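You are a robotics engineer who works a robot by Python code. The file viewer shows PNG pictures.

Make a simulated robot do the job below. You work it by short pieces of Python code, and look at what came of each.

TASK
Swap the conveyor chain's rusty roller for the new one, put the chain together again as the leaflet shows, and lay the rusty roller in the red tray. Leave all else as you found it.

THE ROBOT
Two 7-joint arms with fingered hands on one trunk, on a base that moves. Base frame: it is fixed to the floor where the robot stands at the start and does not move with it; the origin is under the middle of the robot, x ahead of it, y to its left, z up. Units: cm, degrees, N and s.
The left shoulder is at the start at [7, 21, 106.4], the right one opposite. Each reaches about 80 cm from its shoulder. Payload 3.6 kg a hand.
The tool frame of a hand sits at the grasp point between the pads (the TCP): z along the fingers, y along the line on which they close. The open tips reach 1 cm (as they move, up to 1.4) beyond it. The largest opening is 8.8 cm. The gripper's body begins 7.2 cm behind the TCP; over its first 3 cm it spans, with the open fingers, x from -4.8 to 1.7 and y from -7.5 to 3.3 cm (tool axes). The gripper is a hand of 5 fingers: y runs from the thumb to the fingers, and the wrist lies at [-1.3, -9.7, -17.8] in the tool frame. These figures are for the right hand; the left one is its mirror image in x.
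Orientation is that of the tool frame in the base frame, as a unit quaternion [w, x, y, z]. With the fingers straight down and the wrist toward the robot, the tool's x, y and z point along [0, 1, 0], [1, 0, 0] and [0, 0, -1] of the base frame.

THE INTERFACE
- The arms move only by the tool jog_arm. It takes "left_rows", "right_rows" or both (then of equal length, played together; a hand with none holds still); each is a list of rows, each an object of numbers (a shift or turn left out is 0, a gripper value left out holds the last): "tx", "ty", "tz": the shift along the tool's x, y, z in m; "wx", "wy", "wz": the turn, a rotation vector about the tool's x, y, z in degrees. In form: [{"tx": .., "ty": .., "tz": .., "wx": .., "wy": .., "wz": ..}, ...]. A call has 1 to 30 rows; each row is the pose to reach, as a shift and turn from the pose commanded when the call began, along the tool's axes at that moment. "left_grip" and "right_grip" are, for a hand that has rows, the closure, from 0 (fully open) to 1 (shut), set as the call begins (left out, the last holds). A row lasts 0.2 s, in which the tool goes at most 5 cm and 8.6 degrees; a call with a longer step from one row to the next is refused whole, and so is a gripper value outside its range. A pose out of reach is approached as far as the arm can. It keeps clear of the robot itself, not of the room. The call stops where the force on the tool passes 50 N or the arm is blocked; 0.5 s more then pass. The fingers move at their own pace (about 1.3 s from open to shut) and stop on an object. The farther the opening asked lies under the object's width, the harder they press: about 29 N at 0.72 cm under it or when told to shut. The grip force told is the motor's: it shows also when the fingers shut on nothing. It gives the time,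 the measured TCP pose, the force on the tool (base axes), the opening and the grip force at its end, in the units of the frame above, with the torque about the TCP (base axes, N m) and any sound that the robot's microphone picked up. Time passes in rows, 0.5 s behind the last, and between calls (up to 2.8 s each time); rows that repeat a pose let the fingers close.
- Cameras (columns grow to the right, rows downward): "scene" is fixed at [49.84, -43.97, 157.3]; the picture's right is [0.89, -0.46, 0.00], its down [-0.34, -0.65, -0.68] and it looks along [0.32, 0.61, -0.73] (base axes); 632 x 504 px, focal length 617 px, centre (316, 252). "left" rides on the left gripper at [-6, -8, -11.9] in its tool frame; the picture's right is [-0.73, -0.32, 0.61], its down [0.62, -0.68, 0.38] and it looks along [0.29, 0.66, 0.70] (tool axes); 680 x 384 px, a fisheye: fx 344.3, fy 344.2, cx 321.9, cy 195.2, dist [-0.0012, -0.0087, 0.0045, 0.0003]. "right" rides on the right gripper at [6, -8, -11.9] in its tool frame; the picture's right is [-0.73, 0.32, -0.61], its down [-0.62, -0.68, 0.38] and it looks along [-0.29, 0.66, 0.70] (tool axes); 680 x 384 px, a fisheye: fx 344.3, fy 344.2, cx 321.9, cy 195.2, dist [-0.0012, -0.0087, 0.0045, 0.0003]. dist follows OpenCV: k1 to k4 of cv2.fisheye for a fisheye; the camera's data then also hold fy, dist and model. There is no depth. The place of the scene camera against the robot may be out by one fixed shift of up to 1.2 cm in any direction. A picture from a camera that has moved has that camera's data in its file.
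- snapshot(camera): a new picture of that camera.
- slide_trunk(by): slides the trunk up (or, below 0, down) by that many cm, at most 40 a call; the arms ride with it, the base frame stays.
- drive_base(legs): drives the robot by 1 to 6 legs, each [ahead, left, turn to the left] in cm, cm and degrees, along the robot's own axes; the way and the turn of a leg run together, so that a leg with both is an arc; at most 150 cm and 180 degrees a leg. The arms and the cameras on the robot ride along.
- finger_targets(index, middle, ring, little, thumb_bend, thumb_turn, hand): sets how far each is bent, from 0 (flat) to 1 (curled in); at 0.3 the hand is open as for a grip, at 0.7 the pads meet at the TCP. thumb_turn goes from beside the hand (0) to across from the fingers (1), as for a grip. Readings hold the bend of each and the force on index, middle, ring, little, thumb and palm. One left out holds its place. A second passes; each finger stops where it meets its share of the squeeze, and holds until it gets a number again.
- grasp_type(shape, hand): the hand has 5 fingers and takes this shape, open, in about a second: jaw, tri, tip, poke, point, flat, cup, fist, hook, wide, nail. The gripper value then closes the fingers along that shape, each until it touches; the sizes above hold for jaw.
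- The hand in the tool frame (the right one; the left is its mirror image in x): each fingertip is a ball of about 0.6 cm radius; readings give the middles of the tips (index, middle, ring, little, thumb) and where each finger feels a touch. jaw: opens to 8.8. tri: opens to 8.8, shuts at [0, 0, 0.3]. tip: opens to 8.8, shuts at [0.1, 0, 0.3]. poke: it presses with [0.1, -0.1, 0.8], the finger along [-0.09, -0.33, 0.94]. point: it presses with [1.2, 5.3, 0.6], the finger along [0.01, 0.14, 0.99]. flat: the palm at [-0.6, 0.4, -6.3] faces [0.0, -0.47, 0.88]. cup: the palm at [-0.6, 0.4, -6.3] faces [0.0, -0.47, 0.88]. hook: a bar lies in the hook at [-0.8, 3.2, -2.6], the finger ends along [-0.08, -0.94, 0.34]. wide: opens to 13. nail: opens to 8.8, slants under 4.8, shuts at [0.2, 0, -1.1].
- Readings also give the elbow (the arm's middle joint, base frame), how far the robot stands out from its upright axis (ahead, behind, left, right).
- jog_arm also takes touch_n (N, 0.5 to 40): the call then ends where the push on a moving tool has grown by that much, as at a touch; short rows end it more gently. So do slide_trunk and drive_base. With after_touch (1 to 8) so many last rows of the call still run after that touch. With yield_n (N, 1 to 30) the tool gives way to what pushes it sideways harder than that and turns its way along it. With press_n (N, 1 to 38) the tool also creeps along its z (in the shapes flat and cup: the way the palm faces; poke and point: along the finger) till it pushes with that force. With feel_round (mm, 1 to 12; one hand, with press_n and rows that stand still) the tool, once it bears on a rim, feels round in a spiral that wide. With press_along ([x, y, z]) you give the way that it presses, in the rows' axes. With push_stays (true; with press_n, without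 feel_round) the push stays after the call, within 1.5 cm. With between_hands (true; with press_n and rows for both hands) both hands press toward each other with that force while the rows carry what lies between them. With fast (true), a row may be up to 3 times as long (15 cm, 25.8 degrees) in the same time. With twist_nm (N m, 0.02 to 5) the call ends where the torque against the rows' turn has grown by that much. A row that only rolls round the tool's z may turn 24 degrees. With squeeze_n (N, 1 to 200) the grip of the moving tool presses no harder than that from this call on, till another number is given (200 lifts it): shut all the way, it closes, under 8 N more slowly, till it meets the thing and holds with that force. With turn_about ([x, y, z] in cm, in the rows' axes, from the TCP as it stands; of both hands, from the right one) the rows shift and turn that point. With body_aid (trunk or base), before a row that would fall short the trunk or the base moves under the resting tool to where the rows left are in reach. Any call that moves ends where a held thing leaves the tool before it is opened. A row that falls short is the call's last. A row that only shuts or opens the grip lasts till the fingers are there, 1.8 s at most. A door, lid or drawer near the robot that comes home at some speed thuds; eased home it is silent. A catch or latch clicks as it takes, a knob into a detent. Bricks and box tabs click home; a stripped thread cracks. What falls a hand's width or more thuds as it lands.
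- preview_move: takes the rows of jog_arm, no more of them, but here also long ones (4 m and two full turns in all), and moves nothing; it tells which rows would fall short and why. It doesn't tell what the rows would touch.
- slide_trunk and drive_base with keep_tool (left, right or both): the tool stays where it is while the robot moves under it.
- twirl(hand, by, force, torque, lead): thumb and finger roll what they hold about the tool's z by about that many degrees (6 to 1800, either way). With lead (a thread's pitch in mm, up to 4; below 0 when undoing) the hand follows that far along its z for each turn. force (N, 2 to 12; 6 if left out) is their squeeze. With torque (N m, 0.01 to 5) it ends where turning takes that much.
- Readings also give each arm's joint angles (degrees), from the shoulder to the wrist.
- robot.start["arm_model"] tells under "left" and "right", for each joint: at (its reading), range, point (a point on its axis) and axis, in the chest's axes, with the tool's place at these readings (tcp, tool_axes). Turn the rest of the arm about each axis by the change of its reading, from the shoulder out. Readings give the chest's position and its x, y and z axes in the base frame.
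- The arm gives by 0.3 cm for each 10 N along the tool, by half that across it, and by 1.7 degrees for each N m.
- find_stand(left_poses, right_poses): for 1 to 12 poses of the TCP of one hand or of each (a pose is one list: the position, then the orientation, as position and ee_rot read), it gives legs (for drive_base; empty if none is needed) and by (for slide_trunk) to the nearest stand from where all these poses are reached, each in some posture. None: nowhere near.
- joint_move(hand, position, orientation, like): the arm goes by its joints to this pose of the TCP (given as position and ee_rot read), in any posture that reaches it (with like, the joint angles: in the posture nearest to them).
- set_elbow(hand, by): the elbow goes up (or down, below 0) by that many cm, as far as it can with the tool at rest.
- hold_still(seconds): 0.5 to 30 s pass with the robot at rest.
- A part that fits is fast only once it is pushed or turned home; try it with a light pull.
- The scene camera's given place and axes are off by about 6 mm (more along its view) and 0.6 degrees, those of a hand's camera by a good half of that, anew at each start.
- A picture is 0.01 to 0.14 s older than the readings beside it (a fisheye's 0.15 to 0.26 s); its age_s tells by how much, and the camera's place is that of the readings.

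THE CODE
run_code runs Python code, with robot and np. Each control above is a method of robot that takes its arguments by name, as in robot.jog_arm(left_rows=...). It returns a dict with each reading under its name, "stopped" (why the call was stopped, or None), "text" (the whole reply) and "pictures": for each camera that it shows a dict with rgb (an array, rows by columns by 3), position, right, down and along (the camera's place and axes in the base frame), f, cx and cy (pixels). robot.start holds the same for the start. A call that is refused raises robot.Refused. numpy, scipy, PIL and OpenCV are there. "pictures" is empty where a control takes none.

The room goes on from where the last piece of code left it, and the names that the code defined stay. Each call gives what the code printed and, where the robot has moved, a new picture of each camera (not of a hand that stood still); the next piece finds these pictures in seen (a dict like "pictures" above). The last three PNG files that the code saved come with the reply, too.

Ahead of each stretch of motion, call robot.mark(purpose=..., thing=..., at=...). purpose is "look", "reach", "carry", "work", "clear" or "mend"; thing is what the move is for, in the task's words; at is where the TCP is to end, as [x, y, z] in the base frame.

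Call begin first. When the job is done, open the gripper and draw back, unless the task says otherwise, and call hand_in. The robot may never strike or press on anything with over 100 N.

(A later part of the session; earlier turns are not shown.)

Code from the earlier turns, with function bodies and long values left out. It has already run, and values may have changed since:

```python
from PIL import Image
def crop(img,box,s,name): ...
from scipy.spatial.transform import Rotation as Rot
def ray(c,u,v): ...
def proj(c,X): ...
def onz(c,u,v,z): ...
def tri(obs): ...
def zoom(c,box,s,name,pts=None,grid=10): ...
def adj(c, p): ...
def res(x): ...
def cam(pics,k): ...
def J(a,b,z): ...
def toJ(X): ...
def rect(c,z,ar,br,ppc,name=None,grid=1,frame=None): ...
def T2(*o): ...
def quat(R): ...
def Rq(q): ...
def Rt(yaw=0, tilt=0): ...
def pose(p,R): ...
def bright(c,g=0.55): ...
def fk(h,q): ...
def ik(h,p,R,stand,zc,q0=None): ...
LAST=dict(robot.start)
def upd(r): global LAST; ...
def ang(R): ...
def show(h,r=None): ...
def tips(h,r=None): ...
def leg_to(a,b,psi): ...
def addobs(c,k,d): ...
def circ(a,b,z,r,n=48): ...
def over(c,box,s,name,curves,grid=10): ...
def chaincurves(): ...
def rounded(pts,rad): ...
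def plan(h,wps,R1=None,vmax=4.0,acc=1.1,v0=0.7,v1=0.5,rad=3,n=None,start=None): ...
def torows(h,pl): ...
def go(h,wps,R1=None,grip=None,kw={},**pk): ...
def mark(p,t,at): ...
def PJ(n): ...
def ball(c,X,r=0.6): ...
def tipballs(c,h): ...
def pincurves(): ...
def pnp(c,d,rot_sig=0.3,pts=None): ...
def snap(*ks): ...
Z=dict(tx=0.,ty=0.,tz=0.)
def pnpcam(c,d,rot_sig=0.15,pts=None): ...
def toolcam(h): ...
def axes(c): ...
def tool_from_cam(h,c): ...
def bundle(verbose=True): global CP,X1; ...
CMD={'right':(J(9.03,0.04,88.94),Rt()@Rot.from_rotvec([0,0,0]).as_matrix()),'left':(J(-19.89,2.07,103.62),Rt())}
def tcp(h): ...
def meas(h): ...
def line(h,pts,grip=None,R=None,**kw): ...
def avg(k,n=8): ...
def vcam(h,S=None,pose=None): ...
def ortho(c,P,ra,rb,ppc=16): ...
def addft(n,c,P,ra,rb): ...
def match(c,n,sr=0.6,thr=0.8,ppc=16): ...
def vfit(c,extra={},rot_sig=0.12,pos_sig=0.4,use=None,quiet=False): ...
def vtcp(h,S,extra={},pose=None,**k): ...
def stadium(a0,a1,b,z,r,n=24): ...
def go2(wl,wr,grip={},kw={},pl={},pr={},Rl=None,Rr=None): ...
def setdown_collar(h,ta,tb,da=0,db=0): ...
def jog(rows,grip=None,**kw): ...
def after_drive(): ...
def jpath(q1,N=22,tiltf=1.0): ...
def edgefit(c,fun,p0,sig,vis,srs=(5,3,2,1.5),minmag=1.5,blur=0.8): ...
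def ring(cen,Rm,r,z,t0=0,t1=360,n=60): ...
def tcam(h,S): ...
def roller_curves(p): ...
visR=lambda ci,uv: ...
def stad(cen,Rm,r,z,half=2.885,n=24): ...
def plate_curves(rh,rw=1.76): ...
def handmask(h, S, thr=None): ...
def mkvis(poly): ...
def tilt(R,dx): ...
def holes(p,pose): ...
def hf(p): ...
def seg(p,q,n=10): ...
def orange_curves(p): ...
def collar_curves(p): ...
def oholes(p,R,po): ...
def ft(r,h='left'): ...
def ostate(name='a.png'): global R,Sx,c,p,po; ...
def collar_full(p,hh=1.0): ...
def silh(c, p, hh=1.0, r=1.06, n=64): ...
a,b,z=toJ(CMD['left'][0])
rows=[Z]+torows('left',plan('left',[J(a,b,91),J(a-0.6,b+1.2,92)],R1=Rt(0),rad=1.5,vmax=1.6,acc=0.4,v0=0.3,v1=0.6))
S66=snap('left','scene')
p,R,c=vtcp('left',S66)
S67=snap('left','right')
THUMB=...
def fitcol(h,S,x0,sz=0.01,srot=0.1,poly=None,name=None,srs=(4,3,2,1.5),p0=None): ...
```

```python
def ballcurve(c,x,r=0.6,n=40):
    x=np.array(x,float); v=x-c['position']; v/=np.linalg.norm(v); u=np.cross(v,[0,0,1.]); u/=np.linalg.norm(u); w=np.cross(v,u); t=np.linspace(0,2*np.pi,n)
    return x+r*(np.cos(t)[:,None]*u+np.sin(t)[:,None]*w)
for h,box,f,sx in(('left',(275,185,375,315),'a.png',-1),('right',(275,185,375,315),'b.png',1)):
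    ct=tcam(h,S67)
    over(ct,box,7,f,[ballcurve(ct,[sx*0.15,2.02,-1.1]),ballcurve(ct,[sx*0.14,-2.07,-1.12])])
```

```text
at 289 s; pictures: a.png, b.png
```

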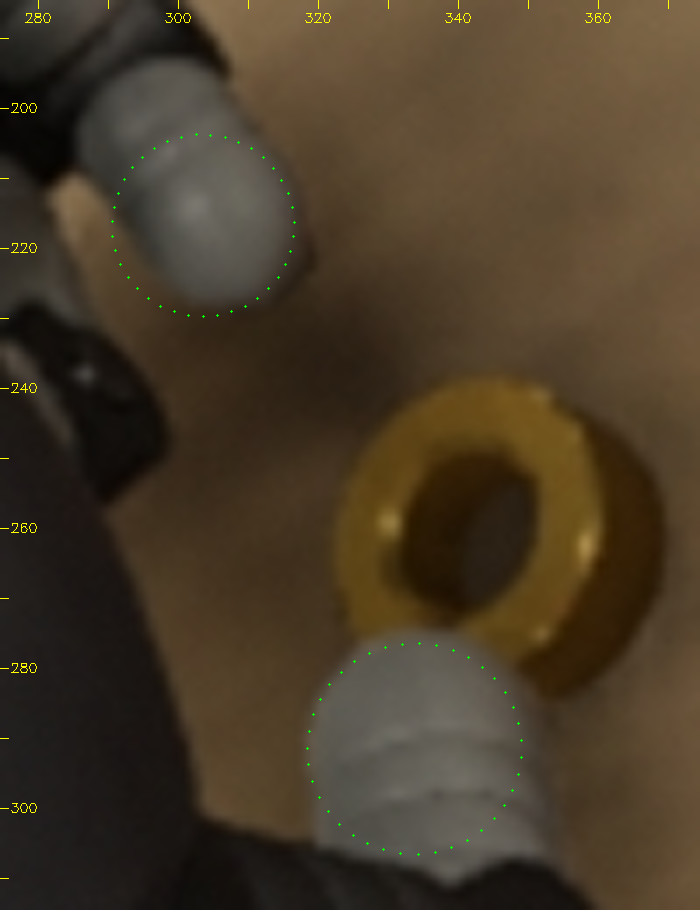

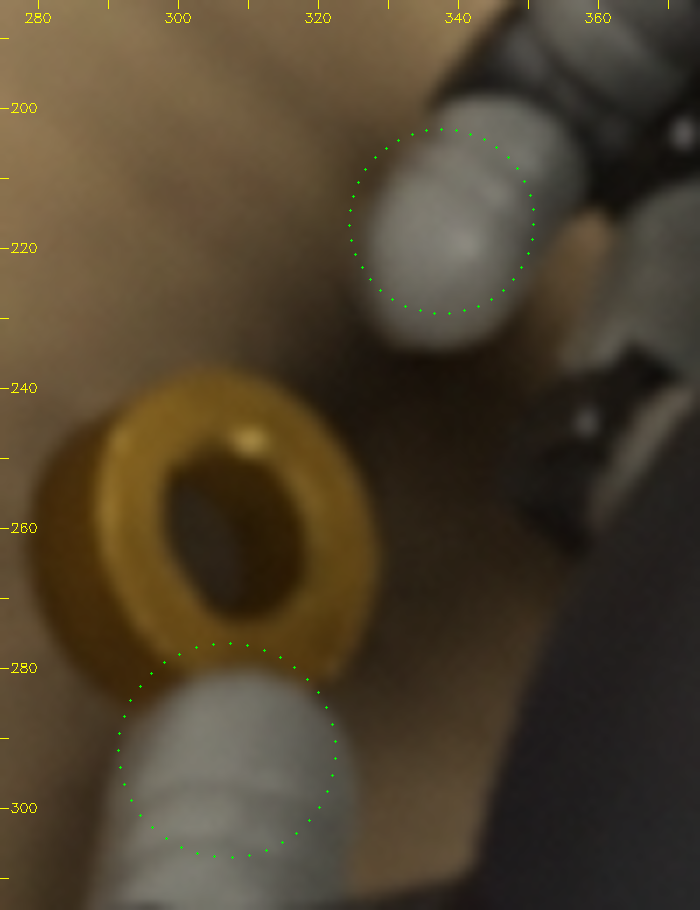

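```python
L=[J(-12.16,17.83,83.85),J(-12.27,17.9,83.4),J(-12.28,17.9,82.9),J(-12.28,17.9,82.45),J(-12.28,17.9,82.1),J(-12.28,17.9,81.9),J(-12.28,17.9,81.8)]
Rr_=[J(10.58,15.5,83.15),J(10.61,15.5,82.9),J(10.61,15.5,82.6),J(10.61,15.5,82.3),J(10.61,15.5,82.0),J(10.61,15.5,81.82),J(10.61,15.5,81.72)]
r=jog({'left':torows('left',[(q,CMD['left'][1]) for q in L]),'right':torows('right',[(q,CMD['right'][1]) for q in Rr_])},{},touch_n=2.5)
S68=snap('left','right')
for h,x0,f in(('left',[-0.28,0.05,-1.45],'a.png'),('right',[0.1,-0.05,-1.5],'b.png')):
    ct=tcam(h,S68); u,v=proj(ct,np.array(x0)).astype(int); over(ct,(u-50,v-60,u+50,v+60),7,f,silh(ct,np.r_[x0,0,0]))
```

```text
left t 291.2 J [-12.17  17.85  81.87] rot [-0.09 -0.07  0.06] F [ 0.1 -0.7  0.4] w 2.84 g 0.0 ff [0.0, 0.1, 0.0, 0.0, 0.0, 0.1] stop None
    cmd [-12.28  17.9   81.8 ]
right t 291.2 J [10.61 15.55 81.64] rot [ 0.13 -0.19 -0.03] F [-0.8  0.5  0. ] w 2.84 g 0.1 ff [0.0, 0.0, 0.1, 0.1, 0.0, 0.1] stop None
    cmd [10.61 15.5  81.72]
at 291 s; pictures: scene, right, left, a.png, b.png
```

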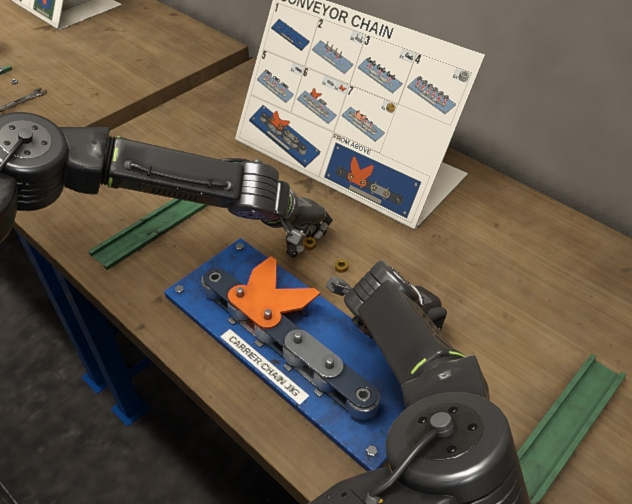

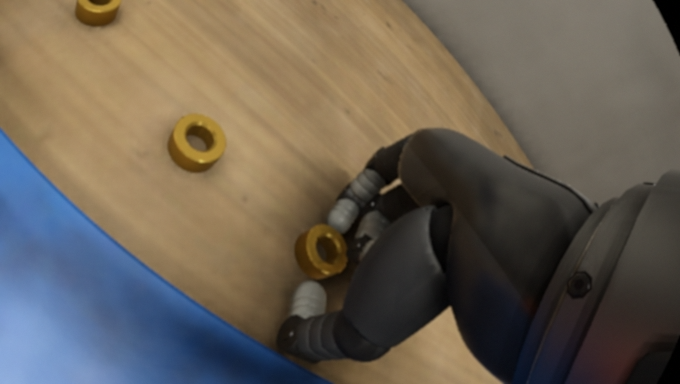

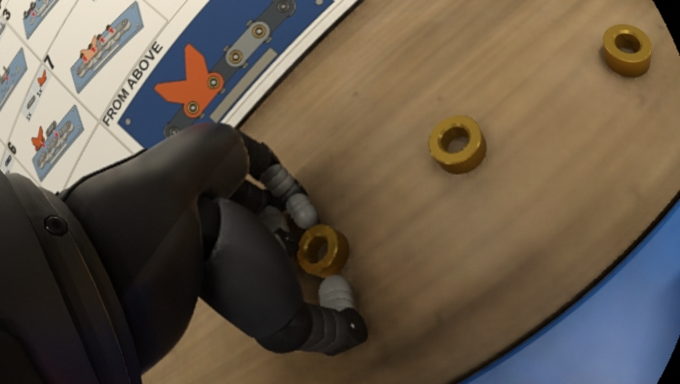

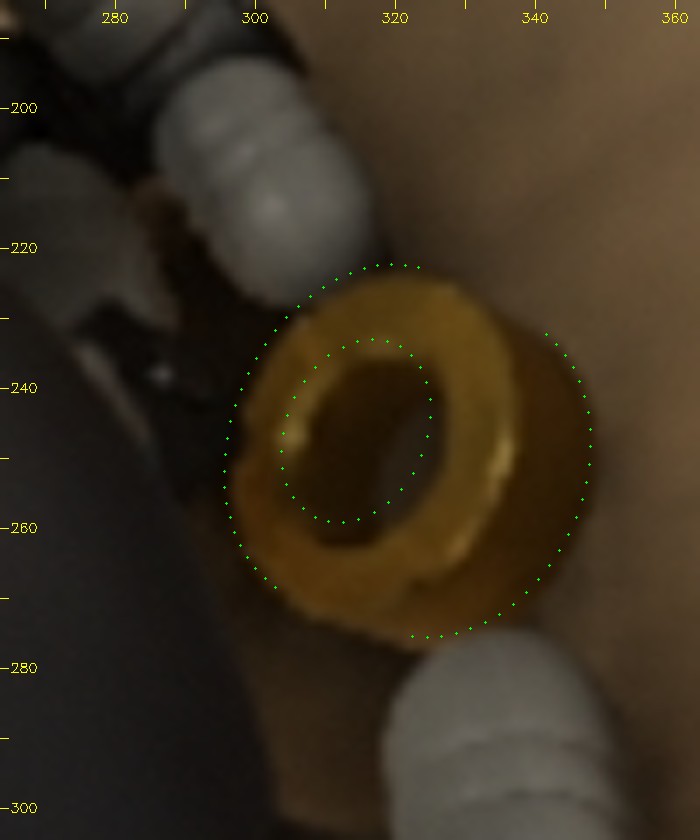

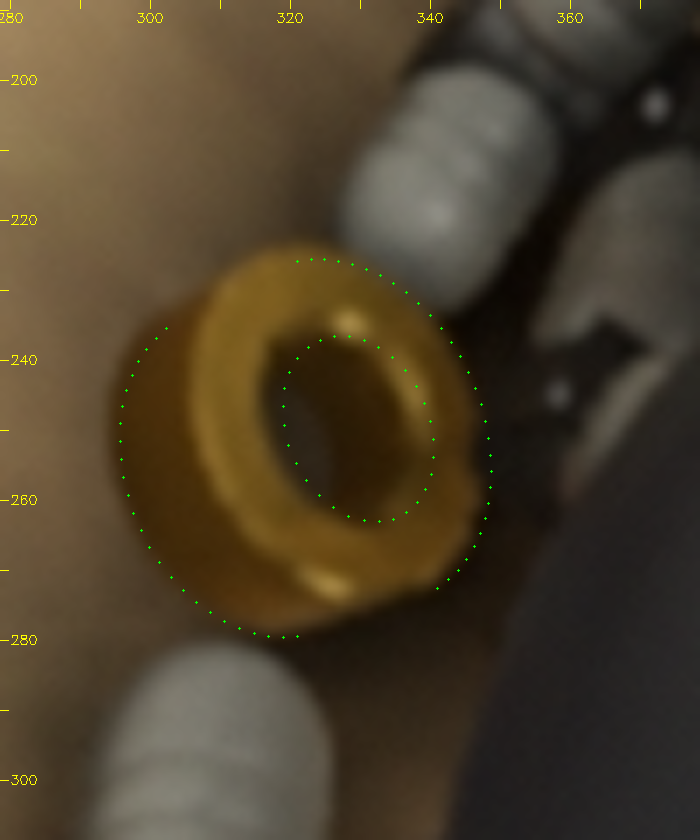

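```python
L=[J(-12.28,17.9,81.7)]*6; Rr_=[J(10.54,15.5,81.72)]*6
r=jog({'left':torows('left',[(q,CMD['left'][1]) for q in L]),'right':torows('right',[(q,CMD['right'][1]) for q in Rr_])},{'left':1.0,'right':1.0},squeeze_n=6)
S69=snap('left','right')
for h,x0,f in(('left',[-0.28,0.05,-1.45],'a.png'),('right',[0.1,-0.05,-1.5],'b.png')):
    ct=tcam(h,S69); u,v=proj(ct,np.array(x0)).astype(int); over(ct,(u-50,v-60,u+50,v+60),7,f,silh(ct,np.r_[x0,0,0])); print(LAST[h+'_fingertips'])
```

```text
left t 293.0 J [-12.12  18.17  81.66] rot [-0.09 -0.07  0.06] F [ 0.4 -0.   0.1] w 1.64 g 3.1 ff [2.6, 0.0, 0.1, 0.0, 2.5, 0.1] stop None
    cmd [-12.28  17.9   81.7 ]
right t 293.0 J [10.58 15.53 81.64] rot [ 0.23 -0.12 -0.03] F [-0.2 -0.  -0.2] w 1.6 g 6.1 ff [6.0, 0.1, 0.1, 0.0, 6.2, 0.0] stop None
    cmd [10.54 15.5  81.72]
    ['left_touch: [[0.0, 1.07, -0.7], -, -, -, [-0.04, -1.15, -0.96]]', 'right_touch: [[0.28, 0.96, -1.0], -, -, -, [0.13, -1.1, -1.03]]']
[[-0.13, 1.44, -1.07], [0.73, -0.3, -4.63], [2.1, -0.49, -5.07], [3.07, -0.57, -5.59], [-0.21, -1.64, -1.1]]
[[0.16, 1.27, -0.99], [-0.81, -0.31, -4.69], [-2.12, -0.61, -5.35], [-3.02, -0.55, -5.8], [0.12, -1.66, -1.21]]
at 293 s; pictures: scene, right, left, a.png, b.png
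```

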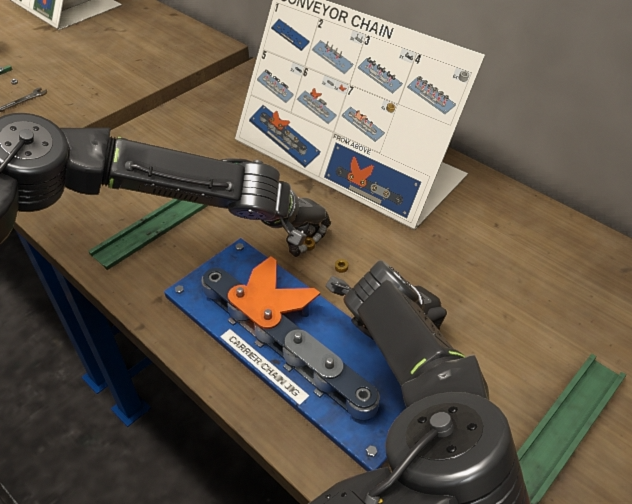

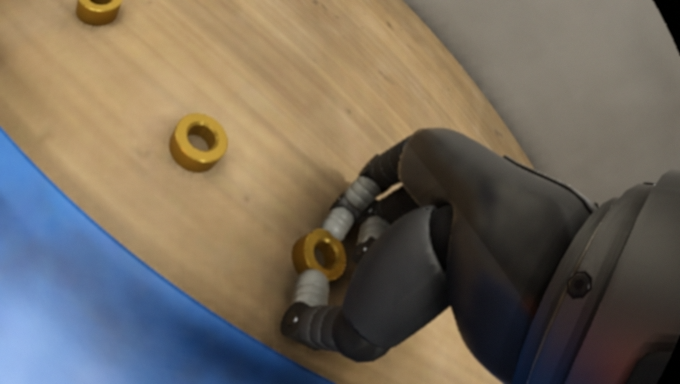

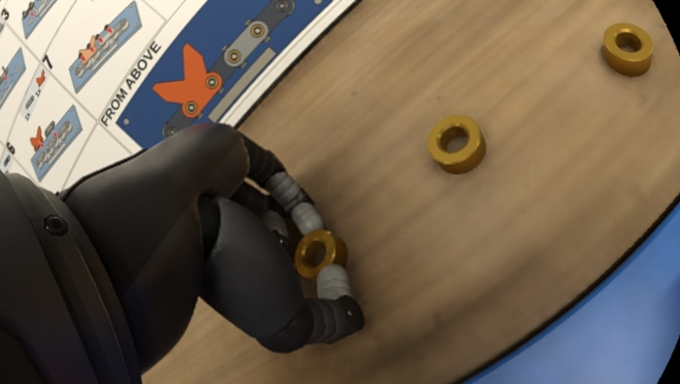

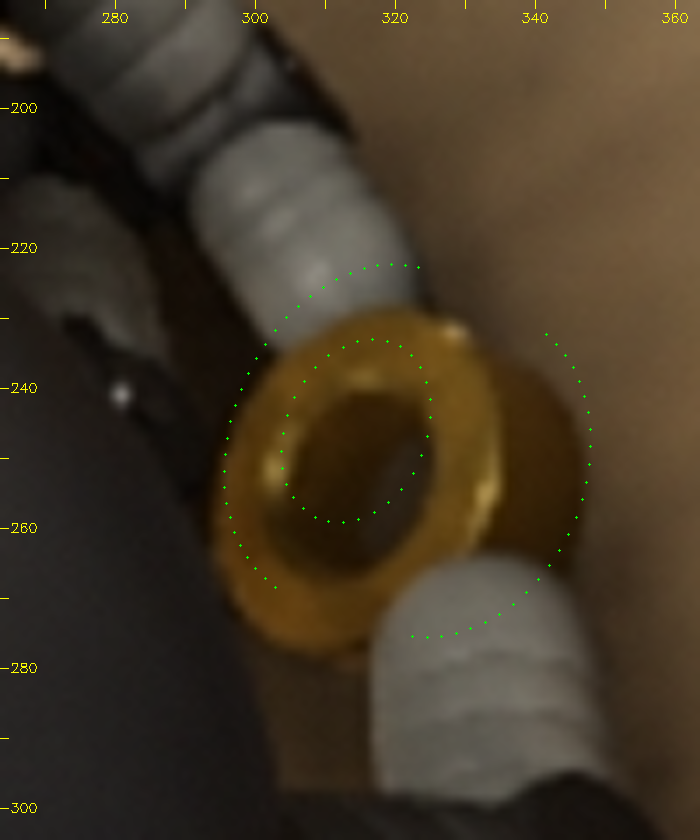

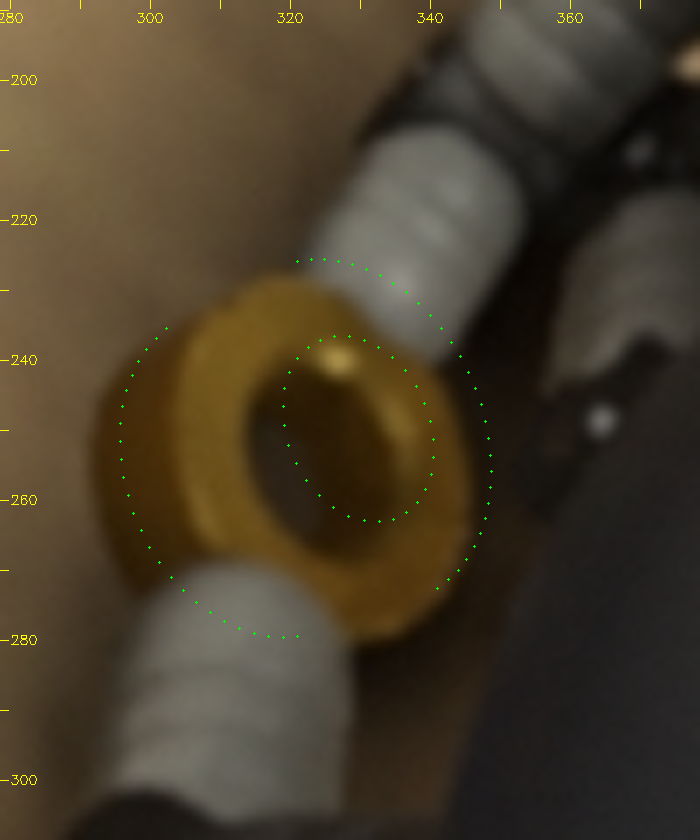

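```python
wl=[J(-12.28,17.9,91.3),J(-8.62,0.15,91.3),J(-8.62,0.15,89.7)]; wr=[J(10.54,15.5,91.3),J(9.05,0.2,91.3),J(9.05,0.2,89.7)]
pk=dict(rad=[(5,5),(3,1.4)],vmax=2.4,acc=0.4,v0=0.4,v1=0.25)
n=max(len(plan('left',wl,**pk)),len(plan('right',wr,**pk))); print(n)
pl_=plan('left',wl,n=n,**pk); pr_=plan('right',wr,n=n,**pk)
print(np.array([toJ(q[0]) for q in pr_]).round(1).tolist())
print(robot.preview_move(left_rows=torows('left',pl_),right_rows=torows('right',pr_))['text'])
```

```text
16
[[10.5, 15.5, 82.2], [10.5, 15.5, 83.1], [10.5, 15.5, 84.3], [10.5, 15.5, 85.8], [10.5, 15.4, 87.6], [10.5, 14.6, 89.6], [10.3, 13.0, 90.9], [10.1, 10.9, 91.3], [9.9, 8.7, 91.3], [9.7, 6.5, 91.3], [9.5, 4.5, 91.3], [9.3, 2.8, 91.3], [9.2, 1.5, 91.1], [9.1, 0.6, 90.7], [9.1, 0.2, 90.1], [9.0, 0.2, 89.7]]
every row is in reach
left fingertips at the last pose, as now bent (base frame): [[67.7, 11.3, 90.6], [65.8, 11.6, 94.2], [65.2, 12.9, 94.7], [64.8, 13.7, 95.2], [64.9, 10.4, 90.7]]
right fingertips at the last pose, as now bent (base frame): [[73.2, -5.0, 90.6], [72.0, -6.5, 94.3], [72.1, -7.8, 94.9], [72.4, -8.7, 95.4], [70.4, -6.0, 90.8]]
at 293 s; pictures: scene
```

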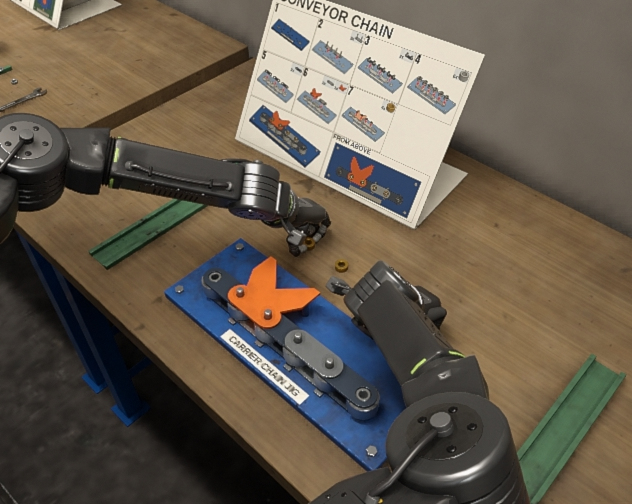

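```python
mark('carry','brass collars',J(9.05,0.2,87.6))
r=jog({'left':torows('left',pl_),'right':torows('right',pr_)},{})
upd(robot.hold_still(seconds=0.5))
S70={'left':avg('left',4),'right':avg('right',4)}
V={}
for h,x0,f,pn in(('left',[-0.12,-0.15,-1.5],'a.png','p1'),('right',[0.2,-0.2,-1.5],'b.png','p4')):
    V[h]=vtcp(h,S70); p,R,c=V[h]
    ct=tcam(h,S70); u,v=proj(ct,np.array(x0)).astype(int)
    pin=[(np.array(q)-p)@R for q in (circ(*PJ(pn),0.36,16),circ(*PJ(pn)[:2],89.1,0.53,24),circ(*PJ(pn)[:2],88.05,0.6,24))]
    over(ct,(u-65,v-55,u+65,v+60),7,f,silh(ct,np.r_[x0,0,0])+pin); print(LAST[h+'_fingertips'])
```

```text
left t 296.8 J [-8.62  0.27 89.77] rot [-0.09 -0.07  0.06] F [-0.1 -0.3  0.5] w 1.73 g 2.6 ff [2.9, 0.1, 0.0, 0.0, 2.8, 0.0] stop None
    cmd [-8.62  0.15 89.7 ]
right t 296.8 J [ 8.88  0.28 89.72] rot [ 0.13 -0.19 -0.03] F [-0.  -1.  -0.6] w 1.62 g 5.9 ff [5.5, 0.0, 0.0, 0.0, 5.5, 0.1] stop None
    cmd [ 9.05  0.2  89.7 ]
    ['left_touch: [[-0.02, 1.01, -0.65], -, -, -, [0.0, -1.17, -0.96]]', 'right_touch: [[0.31, 0.88, -0.99], -, -, -, [-0.06, -1.15, -1.06]]']
vfit ['L0', 'L1', 'L2', 'L3', 'L4', 'L5'] shift [-0.04  0.04  0.11] [-0.01 -0.01  0.09] res 0.18
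   visual TCP [-8.67  0.18 89.81] [ 0.   -0.01  0.09]
[[-0.31, 1.41, -1.09], [0.74, -0.33, -4.47], [2.07, -0.55, -5.13], [3.1, -0.57, -5.59], [-0.21, -1.64, -1.1]]
vfit ['L2', 'L3', 'L4', 'L5'] shift [-0.16  0.03  0.04] [-0.   -0.    0.03] res 0.13
   visual TCP [ 8.88  0.24 89.74] [ 0.   -0.    0.03]
[[0.2, 1.3, -1.05], [-0.82, -0.15, -4.83], [-2.1, -0.39, -5.5], [-3.04, -0.51, -5.92], [0.17, -1.64, -1.15]]
at 297 s; pictures: scene, right, left, a.png, b.png
```

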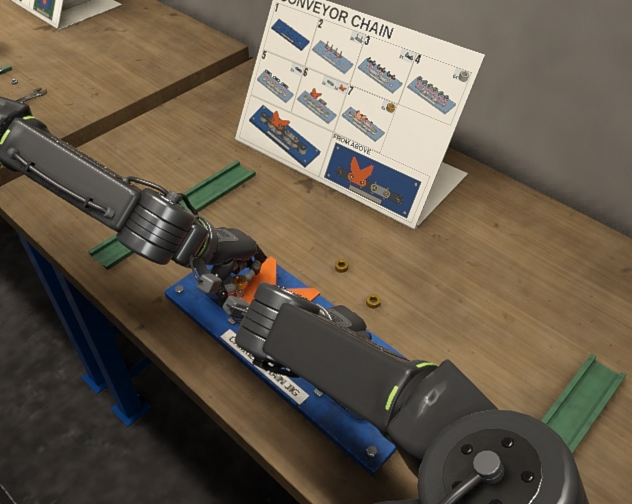

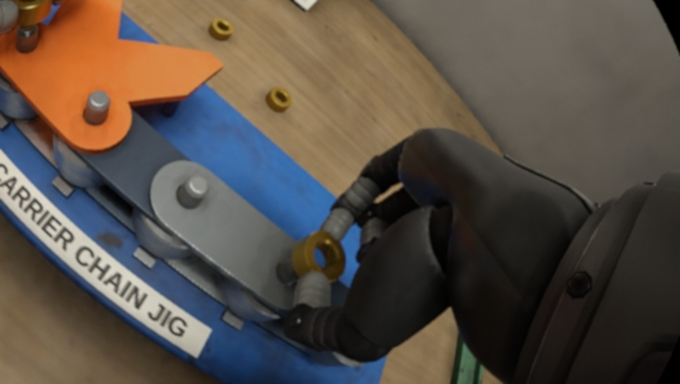

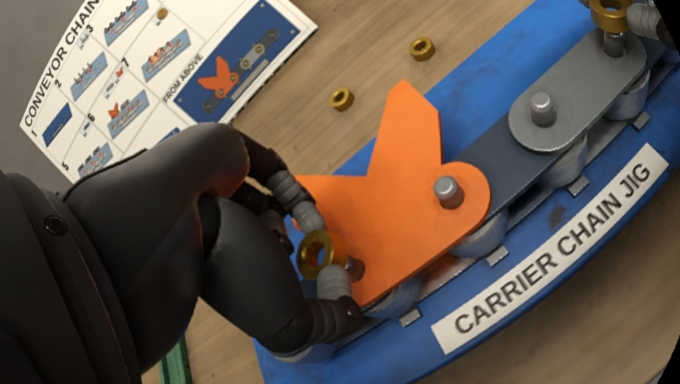

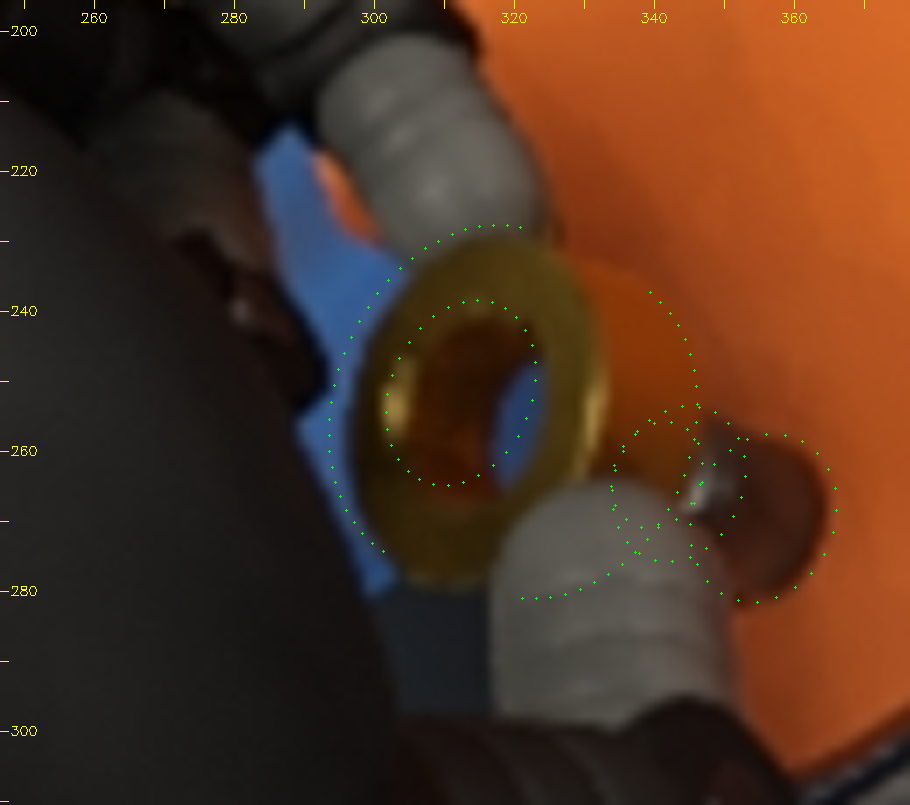

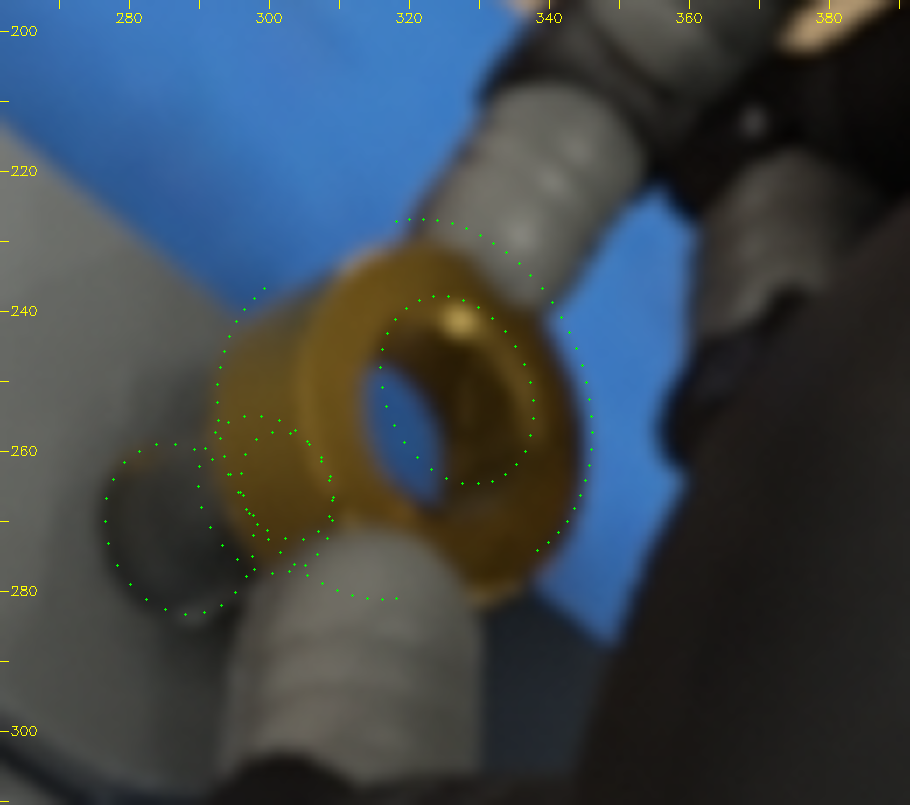

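```python
TH2={'left':[(313,310),(314,272),(324,261),(342,261),(352,272),(358,310)],'right':[(288,310),(295,280),(305,268),(322,268),(333,281),(334,310)]}
PC={}
for h,x0,f in(('left',[-0.12,-0.2,-1.45,0,8],'a.png'),('right',[0.2,-0.28,-1.45,0,0],'b.png')):
    pc=fitcol(h,S70,None,sz=0.1,srot=10,poly=TH2[h],name=f,p0=np.array(x0),srs=(3,2,2,1.5)); PC[h]=pc
    p,R,c=V[h]; Rm=Rot.from_rotvec([pc[3],pc[4],0],degrees=True).as_matrix()
    print(h,'top',toJ(p+R@pc[:3]).round(2),'bottom',toJ(p+R@(pc[:3]+Rm[:,2]*0.97)).round(2))
ims=[]
for h,o,box,pn in(('left','right',(0,0,70,70),'p1'),('right','left',(575,0,645,70),'p4')):
    p,R,_=V[h]; pc=PC[h]; Rm=Rot.from_rotvec([pc[3],pc[4],0],degrees=True).as_matrix()
    cv=[p+ring(pc[:3],Rm,1.06,zz,n=40)@R.T for zz in(0,0.97)]+[circ(*PJ(pn),0.36,16),circ(*PJ(pn)[:2],88.05,0.6,24)]
    ims.append(over(V[o][2],box,8,None,cv))
Image.fromarray(np.hstack(ims)).save('c.png')
```

```text
edgefit n 70 med 0.27 p [-0.04 -0.17 -1.3  -3.8  -4.21]
left top [-8.64  0.01 91.11] bottom [-8.57  0.07 90.14]
edgefit n 73 med 0.3 p [ 0.1  -0.29 -1.31 -2.63 -3.06]
right top [ 8.78 -0.06 91.04] bottom [ 8.83 -0.01 90.08]
at 297 s; pictures: a.png, b.png, c.png
```

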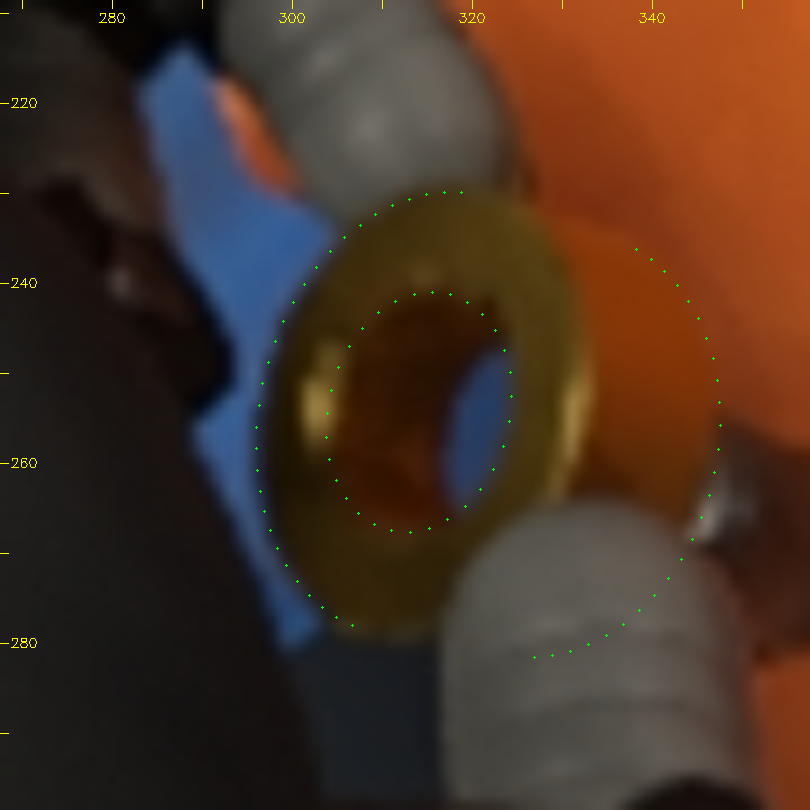

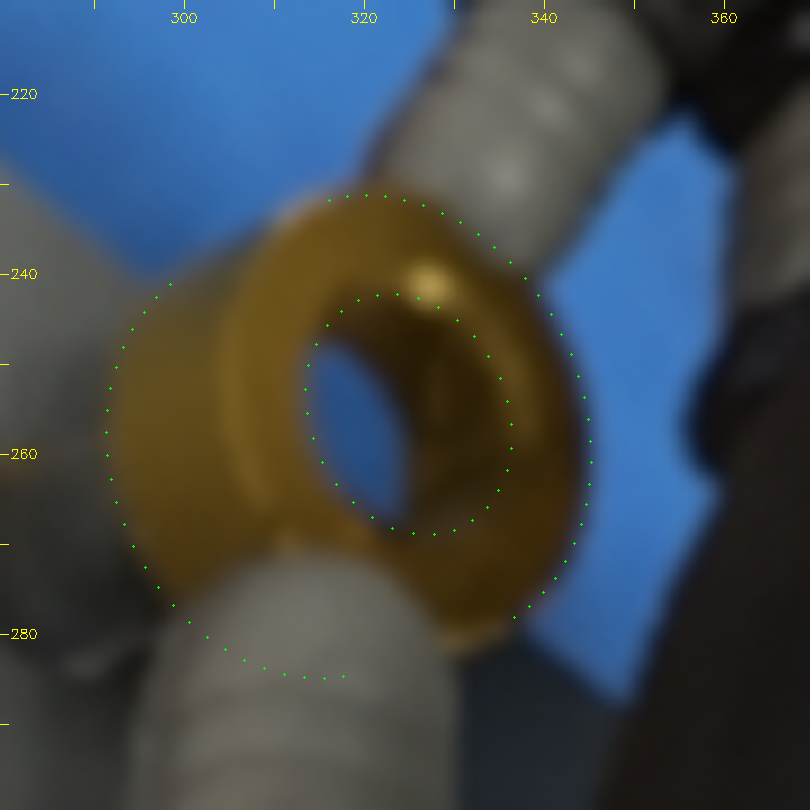

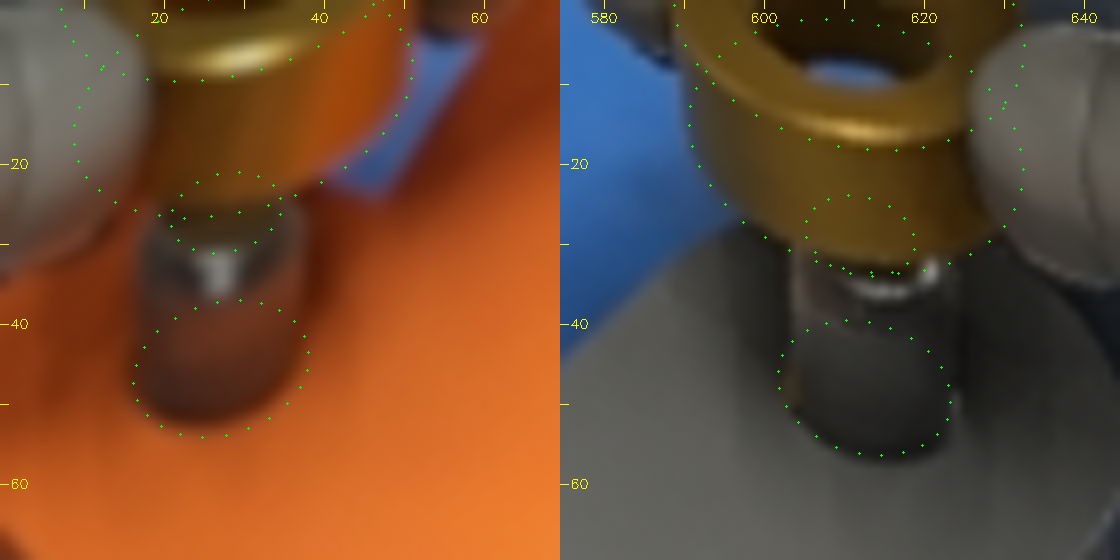

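```python
mark('work','brass collars',J(9.05,0.12,87.6))
def both(L,Rr_,grip={},**kw):
    return jog({'left':torows('left',[(q,CMD['left'][1]) for q in L]),'right':torows('right',[(q,CMD['right'][1]) for q in Rr_])},grip,**kw)
zs=[89.45,89.2,89.05,88.92,88.8,88.68,88.56,88.44,88.3,88.15,88.0]
r=both([J(-8.58,0.03,z) for z in zs],[J(9.05,0.13,z) for z in zs],touch_n=2.5)
upd(robot.hold_still(seconds=0.5))
def cstate(hs=('left','right'),pns={'left':'p1','right':'p4'}):
    global Sx
    Sx={h:avg(h,4) for h in hs}
    for h,f in zip(hs,('a.png','b.png')):
        V[h]=vtcp(h,Sx); p,R,c=V[h]
        pc=fitcol(h,Sx,None,sz=0.15,srot=10,poly=TH2[h],p0=PC[h],srs=(3,2,2,1.5)); PC[h]=pc
        Rm=Rot.from_rotvec([pc[3],pc[4],0],degrees=True).as_matrix()
        print(h,'top',toJ(p+R@pc[:3]).round(2),'bottom',toJ(p+R@(pc[:3]+Rm[:,2]*0.97)).round(2),'tips',LAST[h+'_fingertips'][0],LAST[h+'_fingertips'][4])
        pn=pns[h]; ct=tcam(h,Sx); u,v=proj(ct,pc[:3]).astype(int)
        pin=[(np.array(q)-p)@R for q in (circ(*PJ(pn),0.36,16),)]
        over(ct,(u-55,v-50,u+55,v+50),8,f,silh(ct,pc)+pin)
cstate()
```

```text
left t 300.0 J [-8.53  0.24 88.01] rot [-0.09 -0.07  0.06] F [0.1 1.1 0.1] w 1.73 g 2.7 ff [3.2, 0.1, 0.0, 0.0, 2.3, 0.0] stop None
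    cmd [-8.58  0.03 88.  ]
right t 300.0 J [ 8.98  0.06 87.83] rot [ 0.07 -0.09 -0.03] F [1.9 1.3 0.2] w 1.6 g 6.2 ff [6.7, 0.0, 0.0, 0.0, 5.6, 0.0] stop None
    cmd [ 9.05  0.13 88.  ]
    ['left_touch: [[-0.07, 1.01, -0.82], -, -, -, [0.04, -1.08, -1.07]]', 'right_touch: [[0.29, 1.02, -0.99], -, -, -, [0.13, -1.11, -1.07]]']
vfit ['L0', 'L1', 'L2', 'L3', 'L4', 'L5'] shift [-0.01 -0.   -0.  ] [-0.02 -0.01  0.06] res 0.11
   visual TCP [-8.59  0.02 88.  ] [-0.   -0.02  0.06]
edgefit n 62 med 0.22 p [-0.16 -0.45 -1.74 -2.08 -9.51]
left top [-8.43 -0.43 89.74] bottom [-8.27 -0.39 88.78] tips [-0.31, 1.41, -1.09] [-0.21, -1.64, -1.1]
vfit ['L2', 'L3', 'L4', 'L5'] shift [-0.15 -0.04 -0.1 ] [ 0.    0.   -0.01] res 0.08
   visual TCP [ 8.9   0.09 87.9 ] [-0.    0.   -0.01]
edgefit n 63 med 0.4 p [ 0.17 -0.37 -1.43 -2.44 -2.27]
right top [ 8.73 -0.28 89.34] bottom [ 8.77 -0.23 88.37] tips [0.2, 1.3, -1.05] [0.17, -1.64, -1.15]
at 301 s; pictures: scene, right, left, a.png, b.png
```

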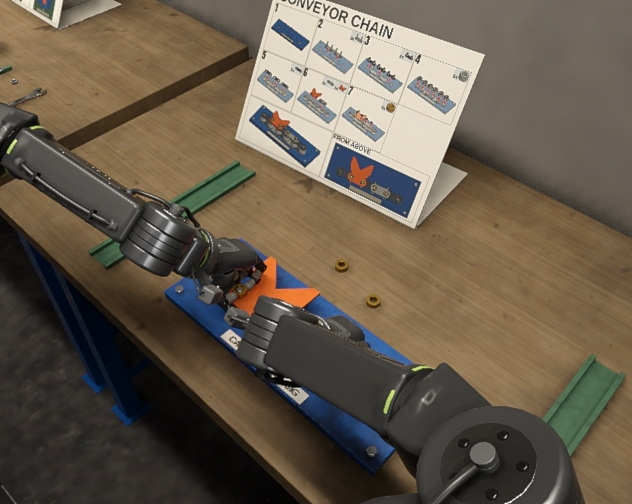

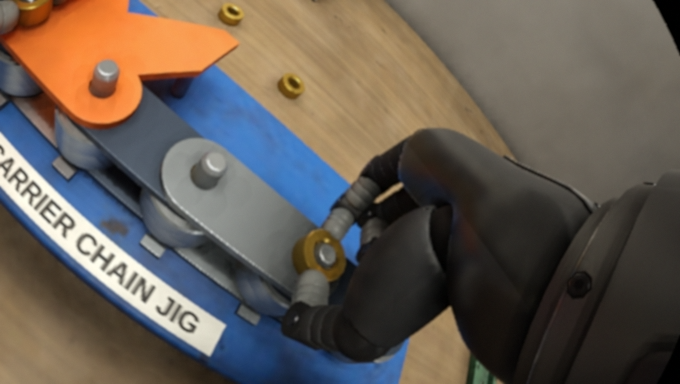

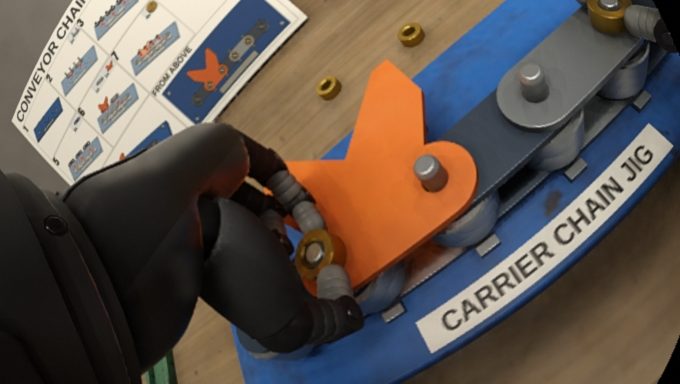

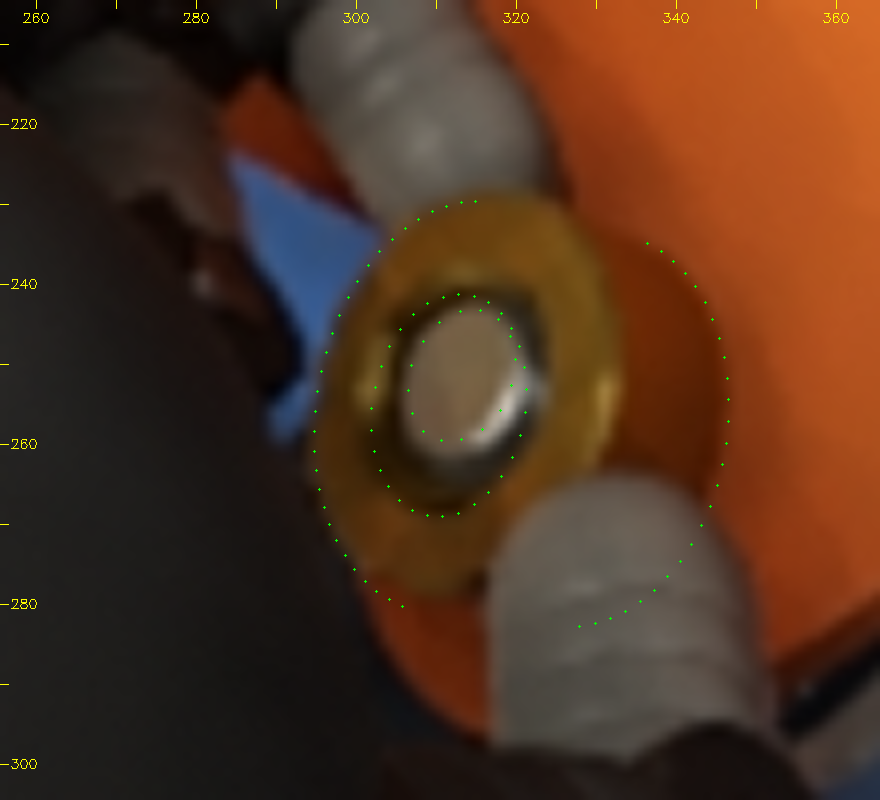

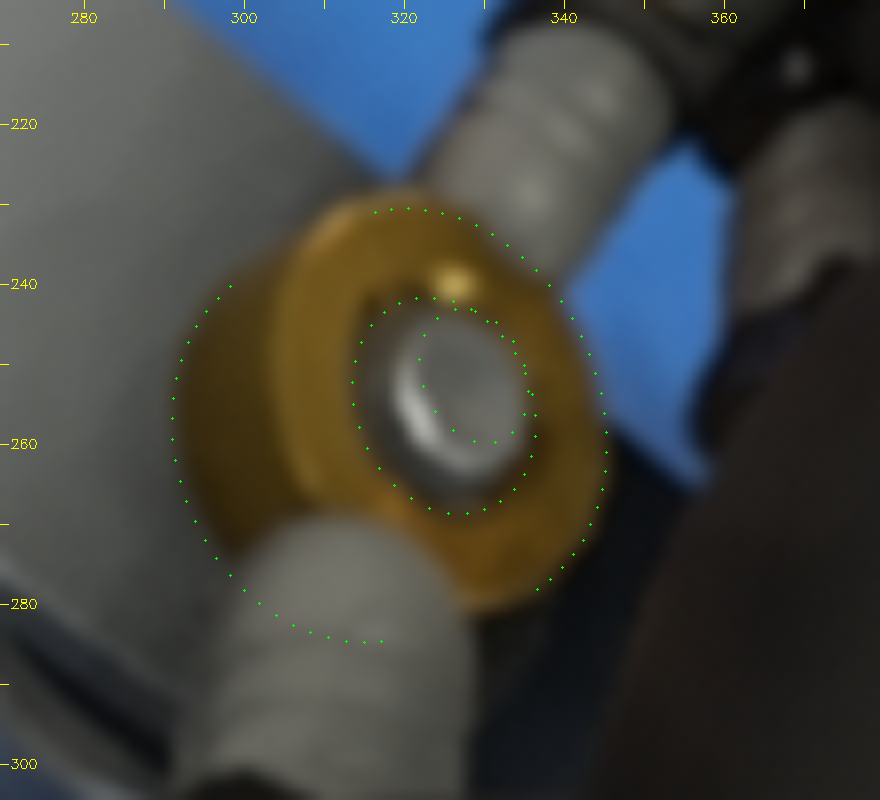

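```python
a,b,z=toJ(CMD['right'][0])
r=line('right',[J(a+0.04,b+0.04,zz) for zz in np.arange(87.92,87.15,-0.08)],grip=1.0,squeeze_n=12,touch_n=12)
print([l for l in r['text'].split('\n') if 'sound' in l or 'click' in l or 'hear' in l])
upd(robot.hold_still(seconds=0.5)); show('right')
cstate(('right',))
zoom(snap('left')['left'],(570,0,660,70),9,'c.png');
```

```text
right t 303.4 J [ 9.07  0.18 87.6 ] rot [ 0.07 -0.09 -0.03] F [-1.5 -1.   3.7] w 1.56 g 11.9 ff [11.7, 0.0, 0.0, 0.1, 12.7, 0.1] stop stopped in row 10 (right hand): the force on the tool changed by as much as was asked; the commanded pose now lies on the row's line, as far along as the tool got
    cmd [ 9.09  0.17 87.6 ]
    ['left_touch: [[0.1, 0.99, -0.78], -, -, -, [0.0, -1.1, -0.91]]', 'right_touch: [[0.14, 1.09, -0.76], -, -, -, [0.01, -1.12, -0.74]]', 'heard: snap']
['heard: snap']
right t 303.9 J [ 9.07  0.18 87.6 ] rot [ 0.13 -0.19 -0.03] F [-1.3 -1.   3.1] w 1.56 g 12.2 ff [11.7, 0.1, 0.0, 0.0, 12.6, 0.1] stop None
vfit ['L2', 'L3', 'L4', 'L5'] shift [-0.15 -0.04  0.1 ] [-0.    0.    0.01] res 0.07
   visual TCP [ 8.94  0.13 87.7 ] [-0.   -0.    0.01]
edgefit n 67 med 0.43 p [ 0.17 -0.34 -1.48 -2.19 -4.16]
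right top [ 8.76 -0.21 89.18] bottom [ 8.83 -0.17 88.21] tips [0.22, 1.27, -0.96] [0.16, -1.6, -1.22]
at 304 s; pictures: scene, a.png, c.png
```

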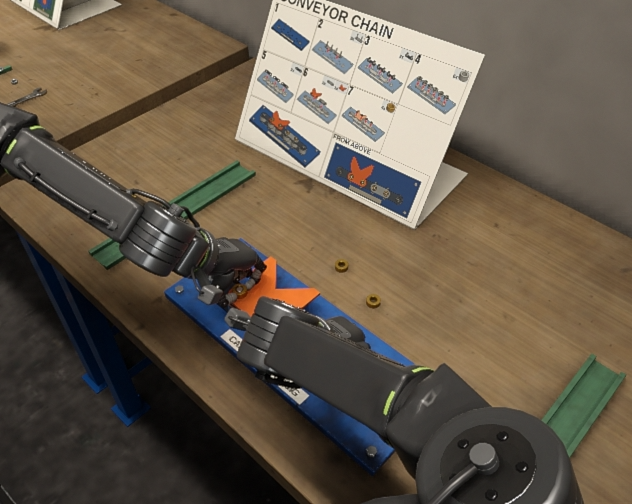

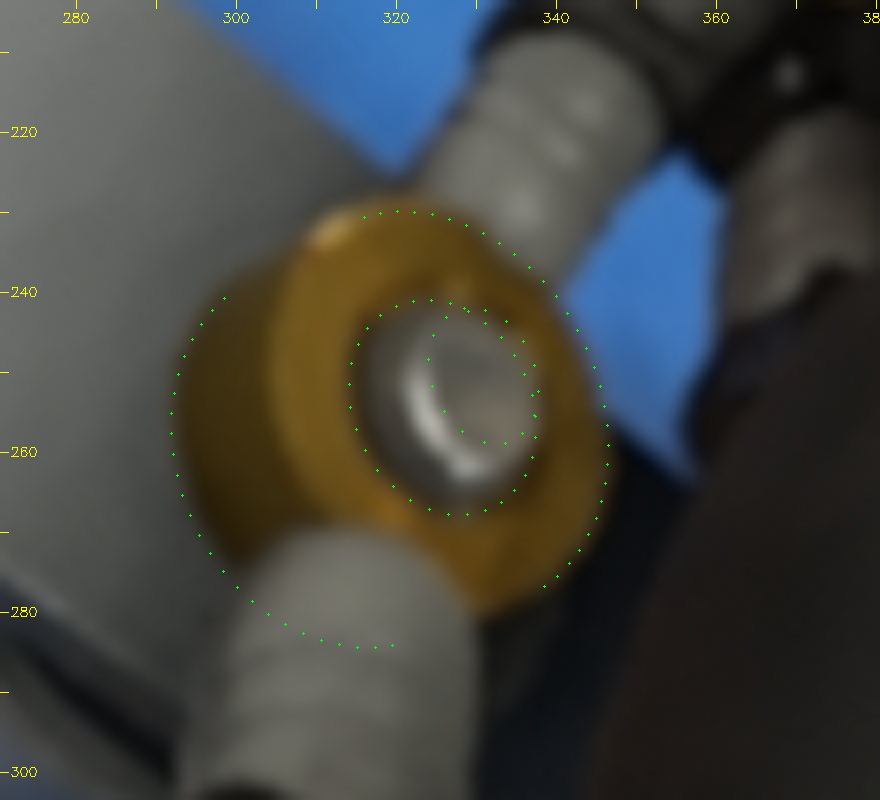

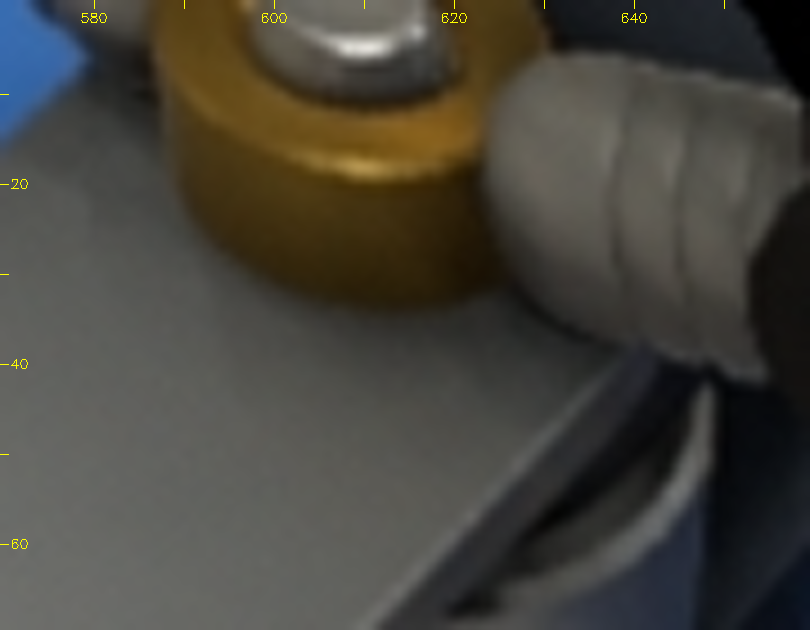

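```python
a,b,z=toJ(CMD['left'][0])
mark('work','brass collar',J(a,b,87.6))
r=line('left',[J(a,b+0.03,zz) for zz in [88.0,87.97]+list(np.arange(87.92,87.15,-0.08))],grip=1.0,squeeze_n=12,touch_n=12)
upd(robot.hold_still(seconds=0.5)); show('left')
cstate(('left',))
zoom(snap('right')['right'],(0,0,90,70),9,'c.png');
```

```text
left t 306.6 J [-8.7   0.24 87.61] rot [ 0.07 -0.09 -0.03] F [-0.  -0.3 11. ] w 1.69 g 11.8 ff [14.2, 0.0, 0.0, 0.1, 13.6, 0.0] stop None
    cmd [-8.58  0.06 87.2 ]
    ['left_touch: [[0.19, 1.01, -0.76], -, -, -, [0.09, -1.27, -0.57]]', 'right_touch: [[0.22, 1.03, -0.84], -, -, -, [-0.07, -1.08, -0.79]]', 'heard: snap']
left t 307.1 J [-8.7   0.24 87.6 ] rot [ 0.07 -0.09 -0.03] F [-0.9 -0.4 12.3] w 1.69 g 12.3 ff [14.2, 0.0, 0.1, 0.0, 13.7, 0.0] stop None
vfit ['L0', 'L1', 'L2', 'L3', 'L4', 'L5'] shift [0.01 0.03 0.45] [-0.02 -0.01  0.09] res 0.16
   visual TCP [-8.58  0.08 87.65] [ 0.   -0.03  0.09]
edgefit n 64 med 0.44 p [-0.14 -0.23 -1.53 -2.91  3.32]
left top [-8.44 -0.15 89.18] bottom [-8.49 -0.1  88.21] tips [-0.19, 1.44, -1.1] [-0.24, -1.64, -1.24]
at 307 s; pictures: scene, left, a.png, c.png
```

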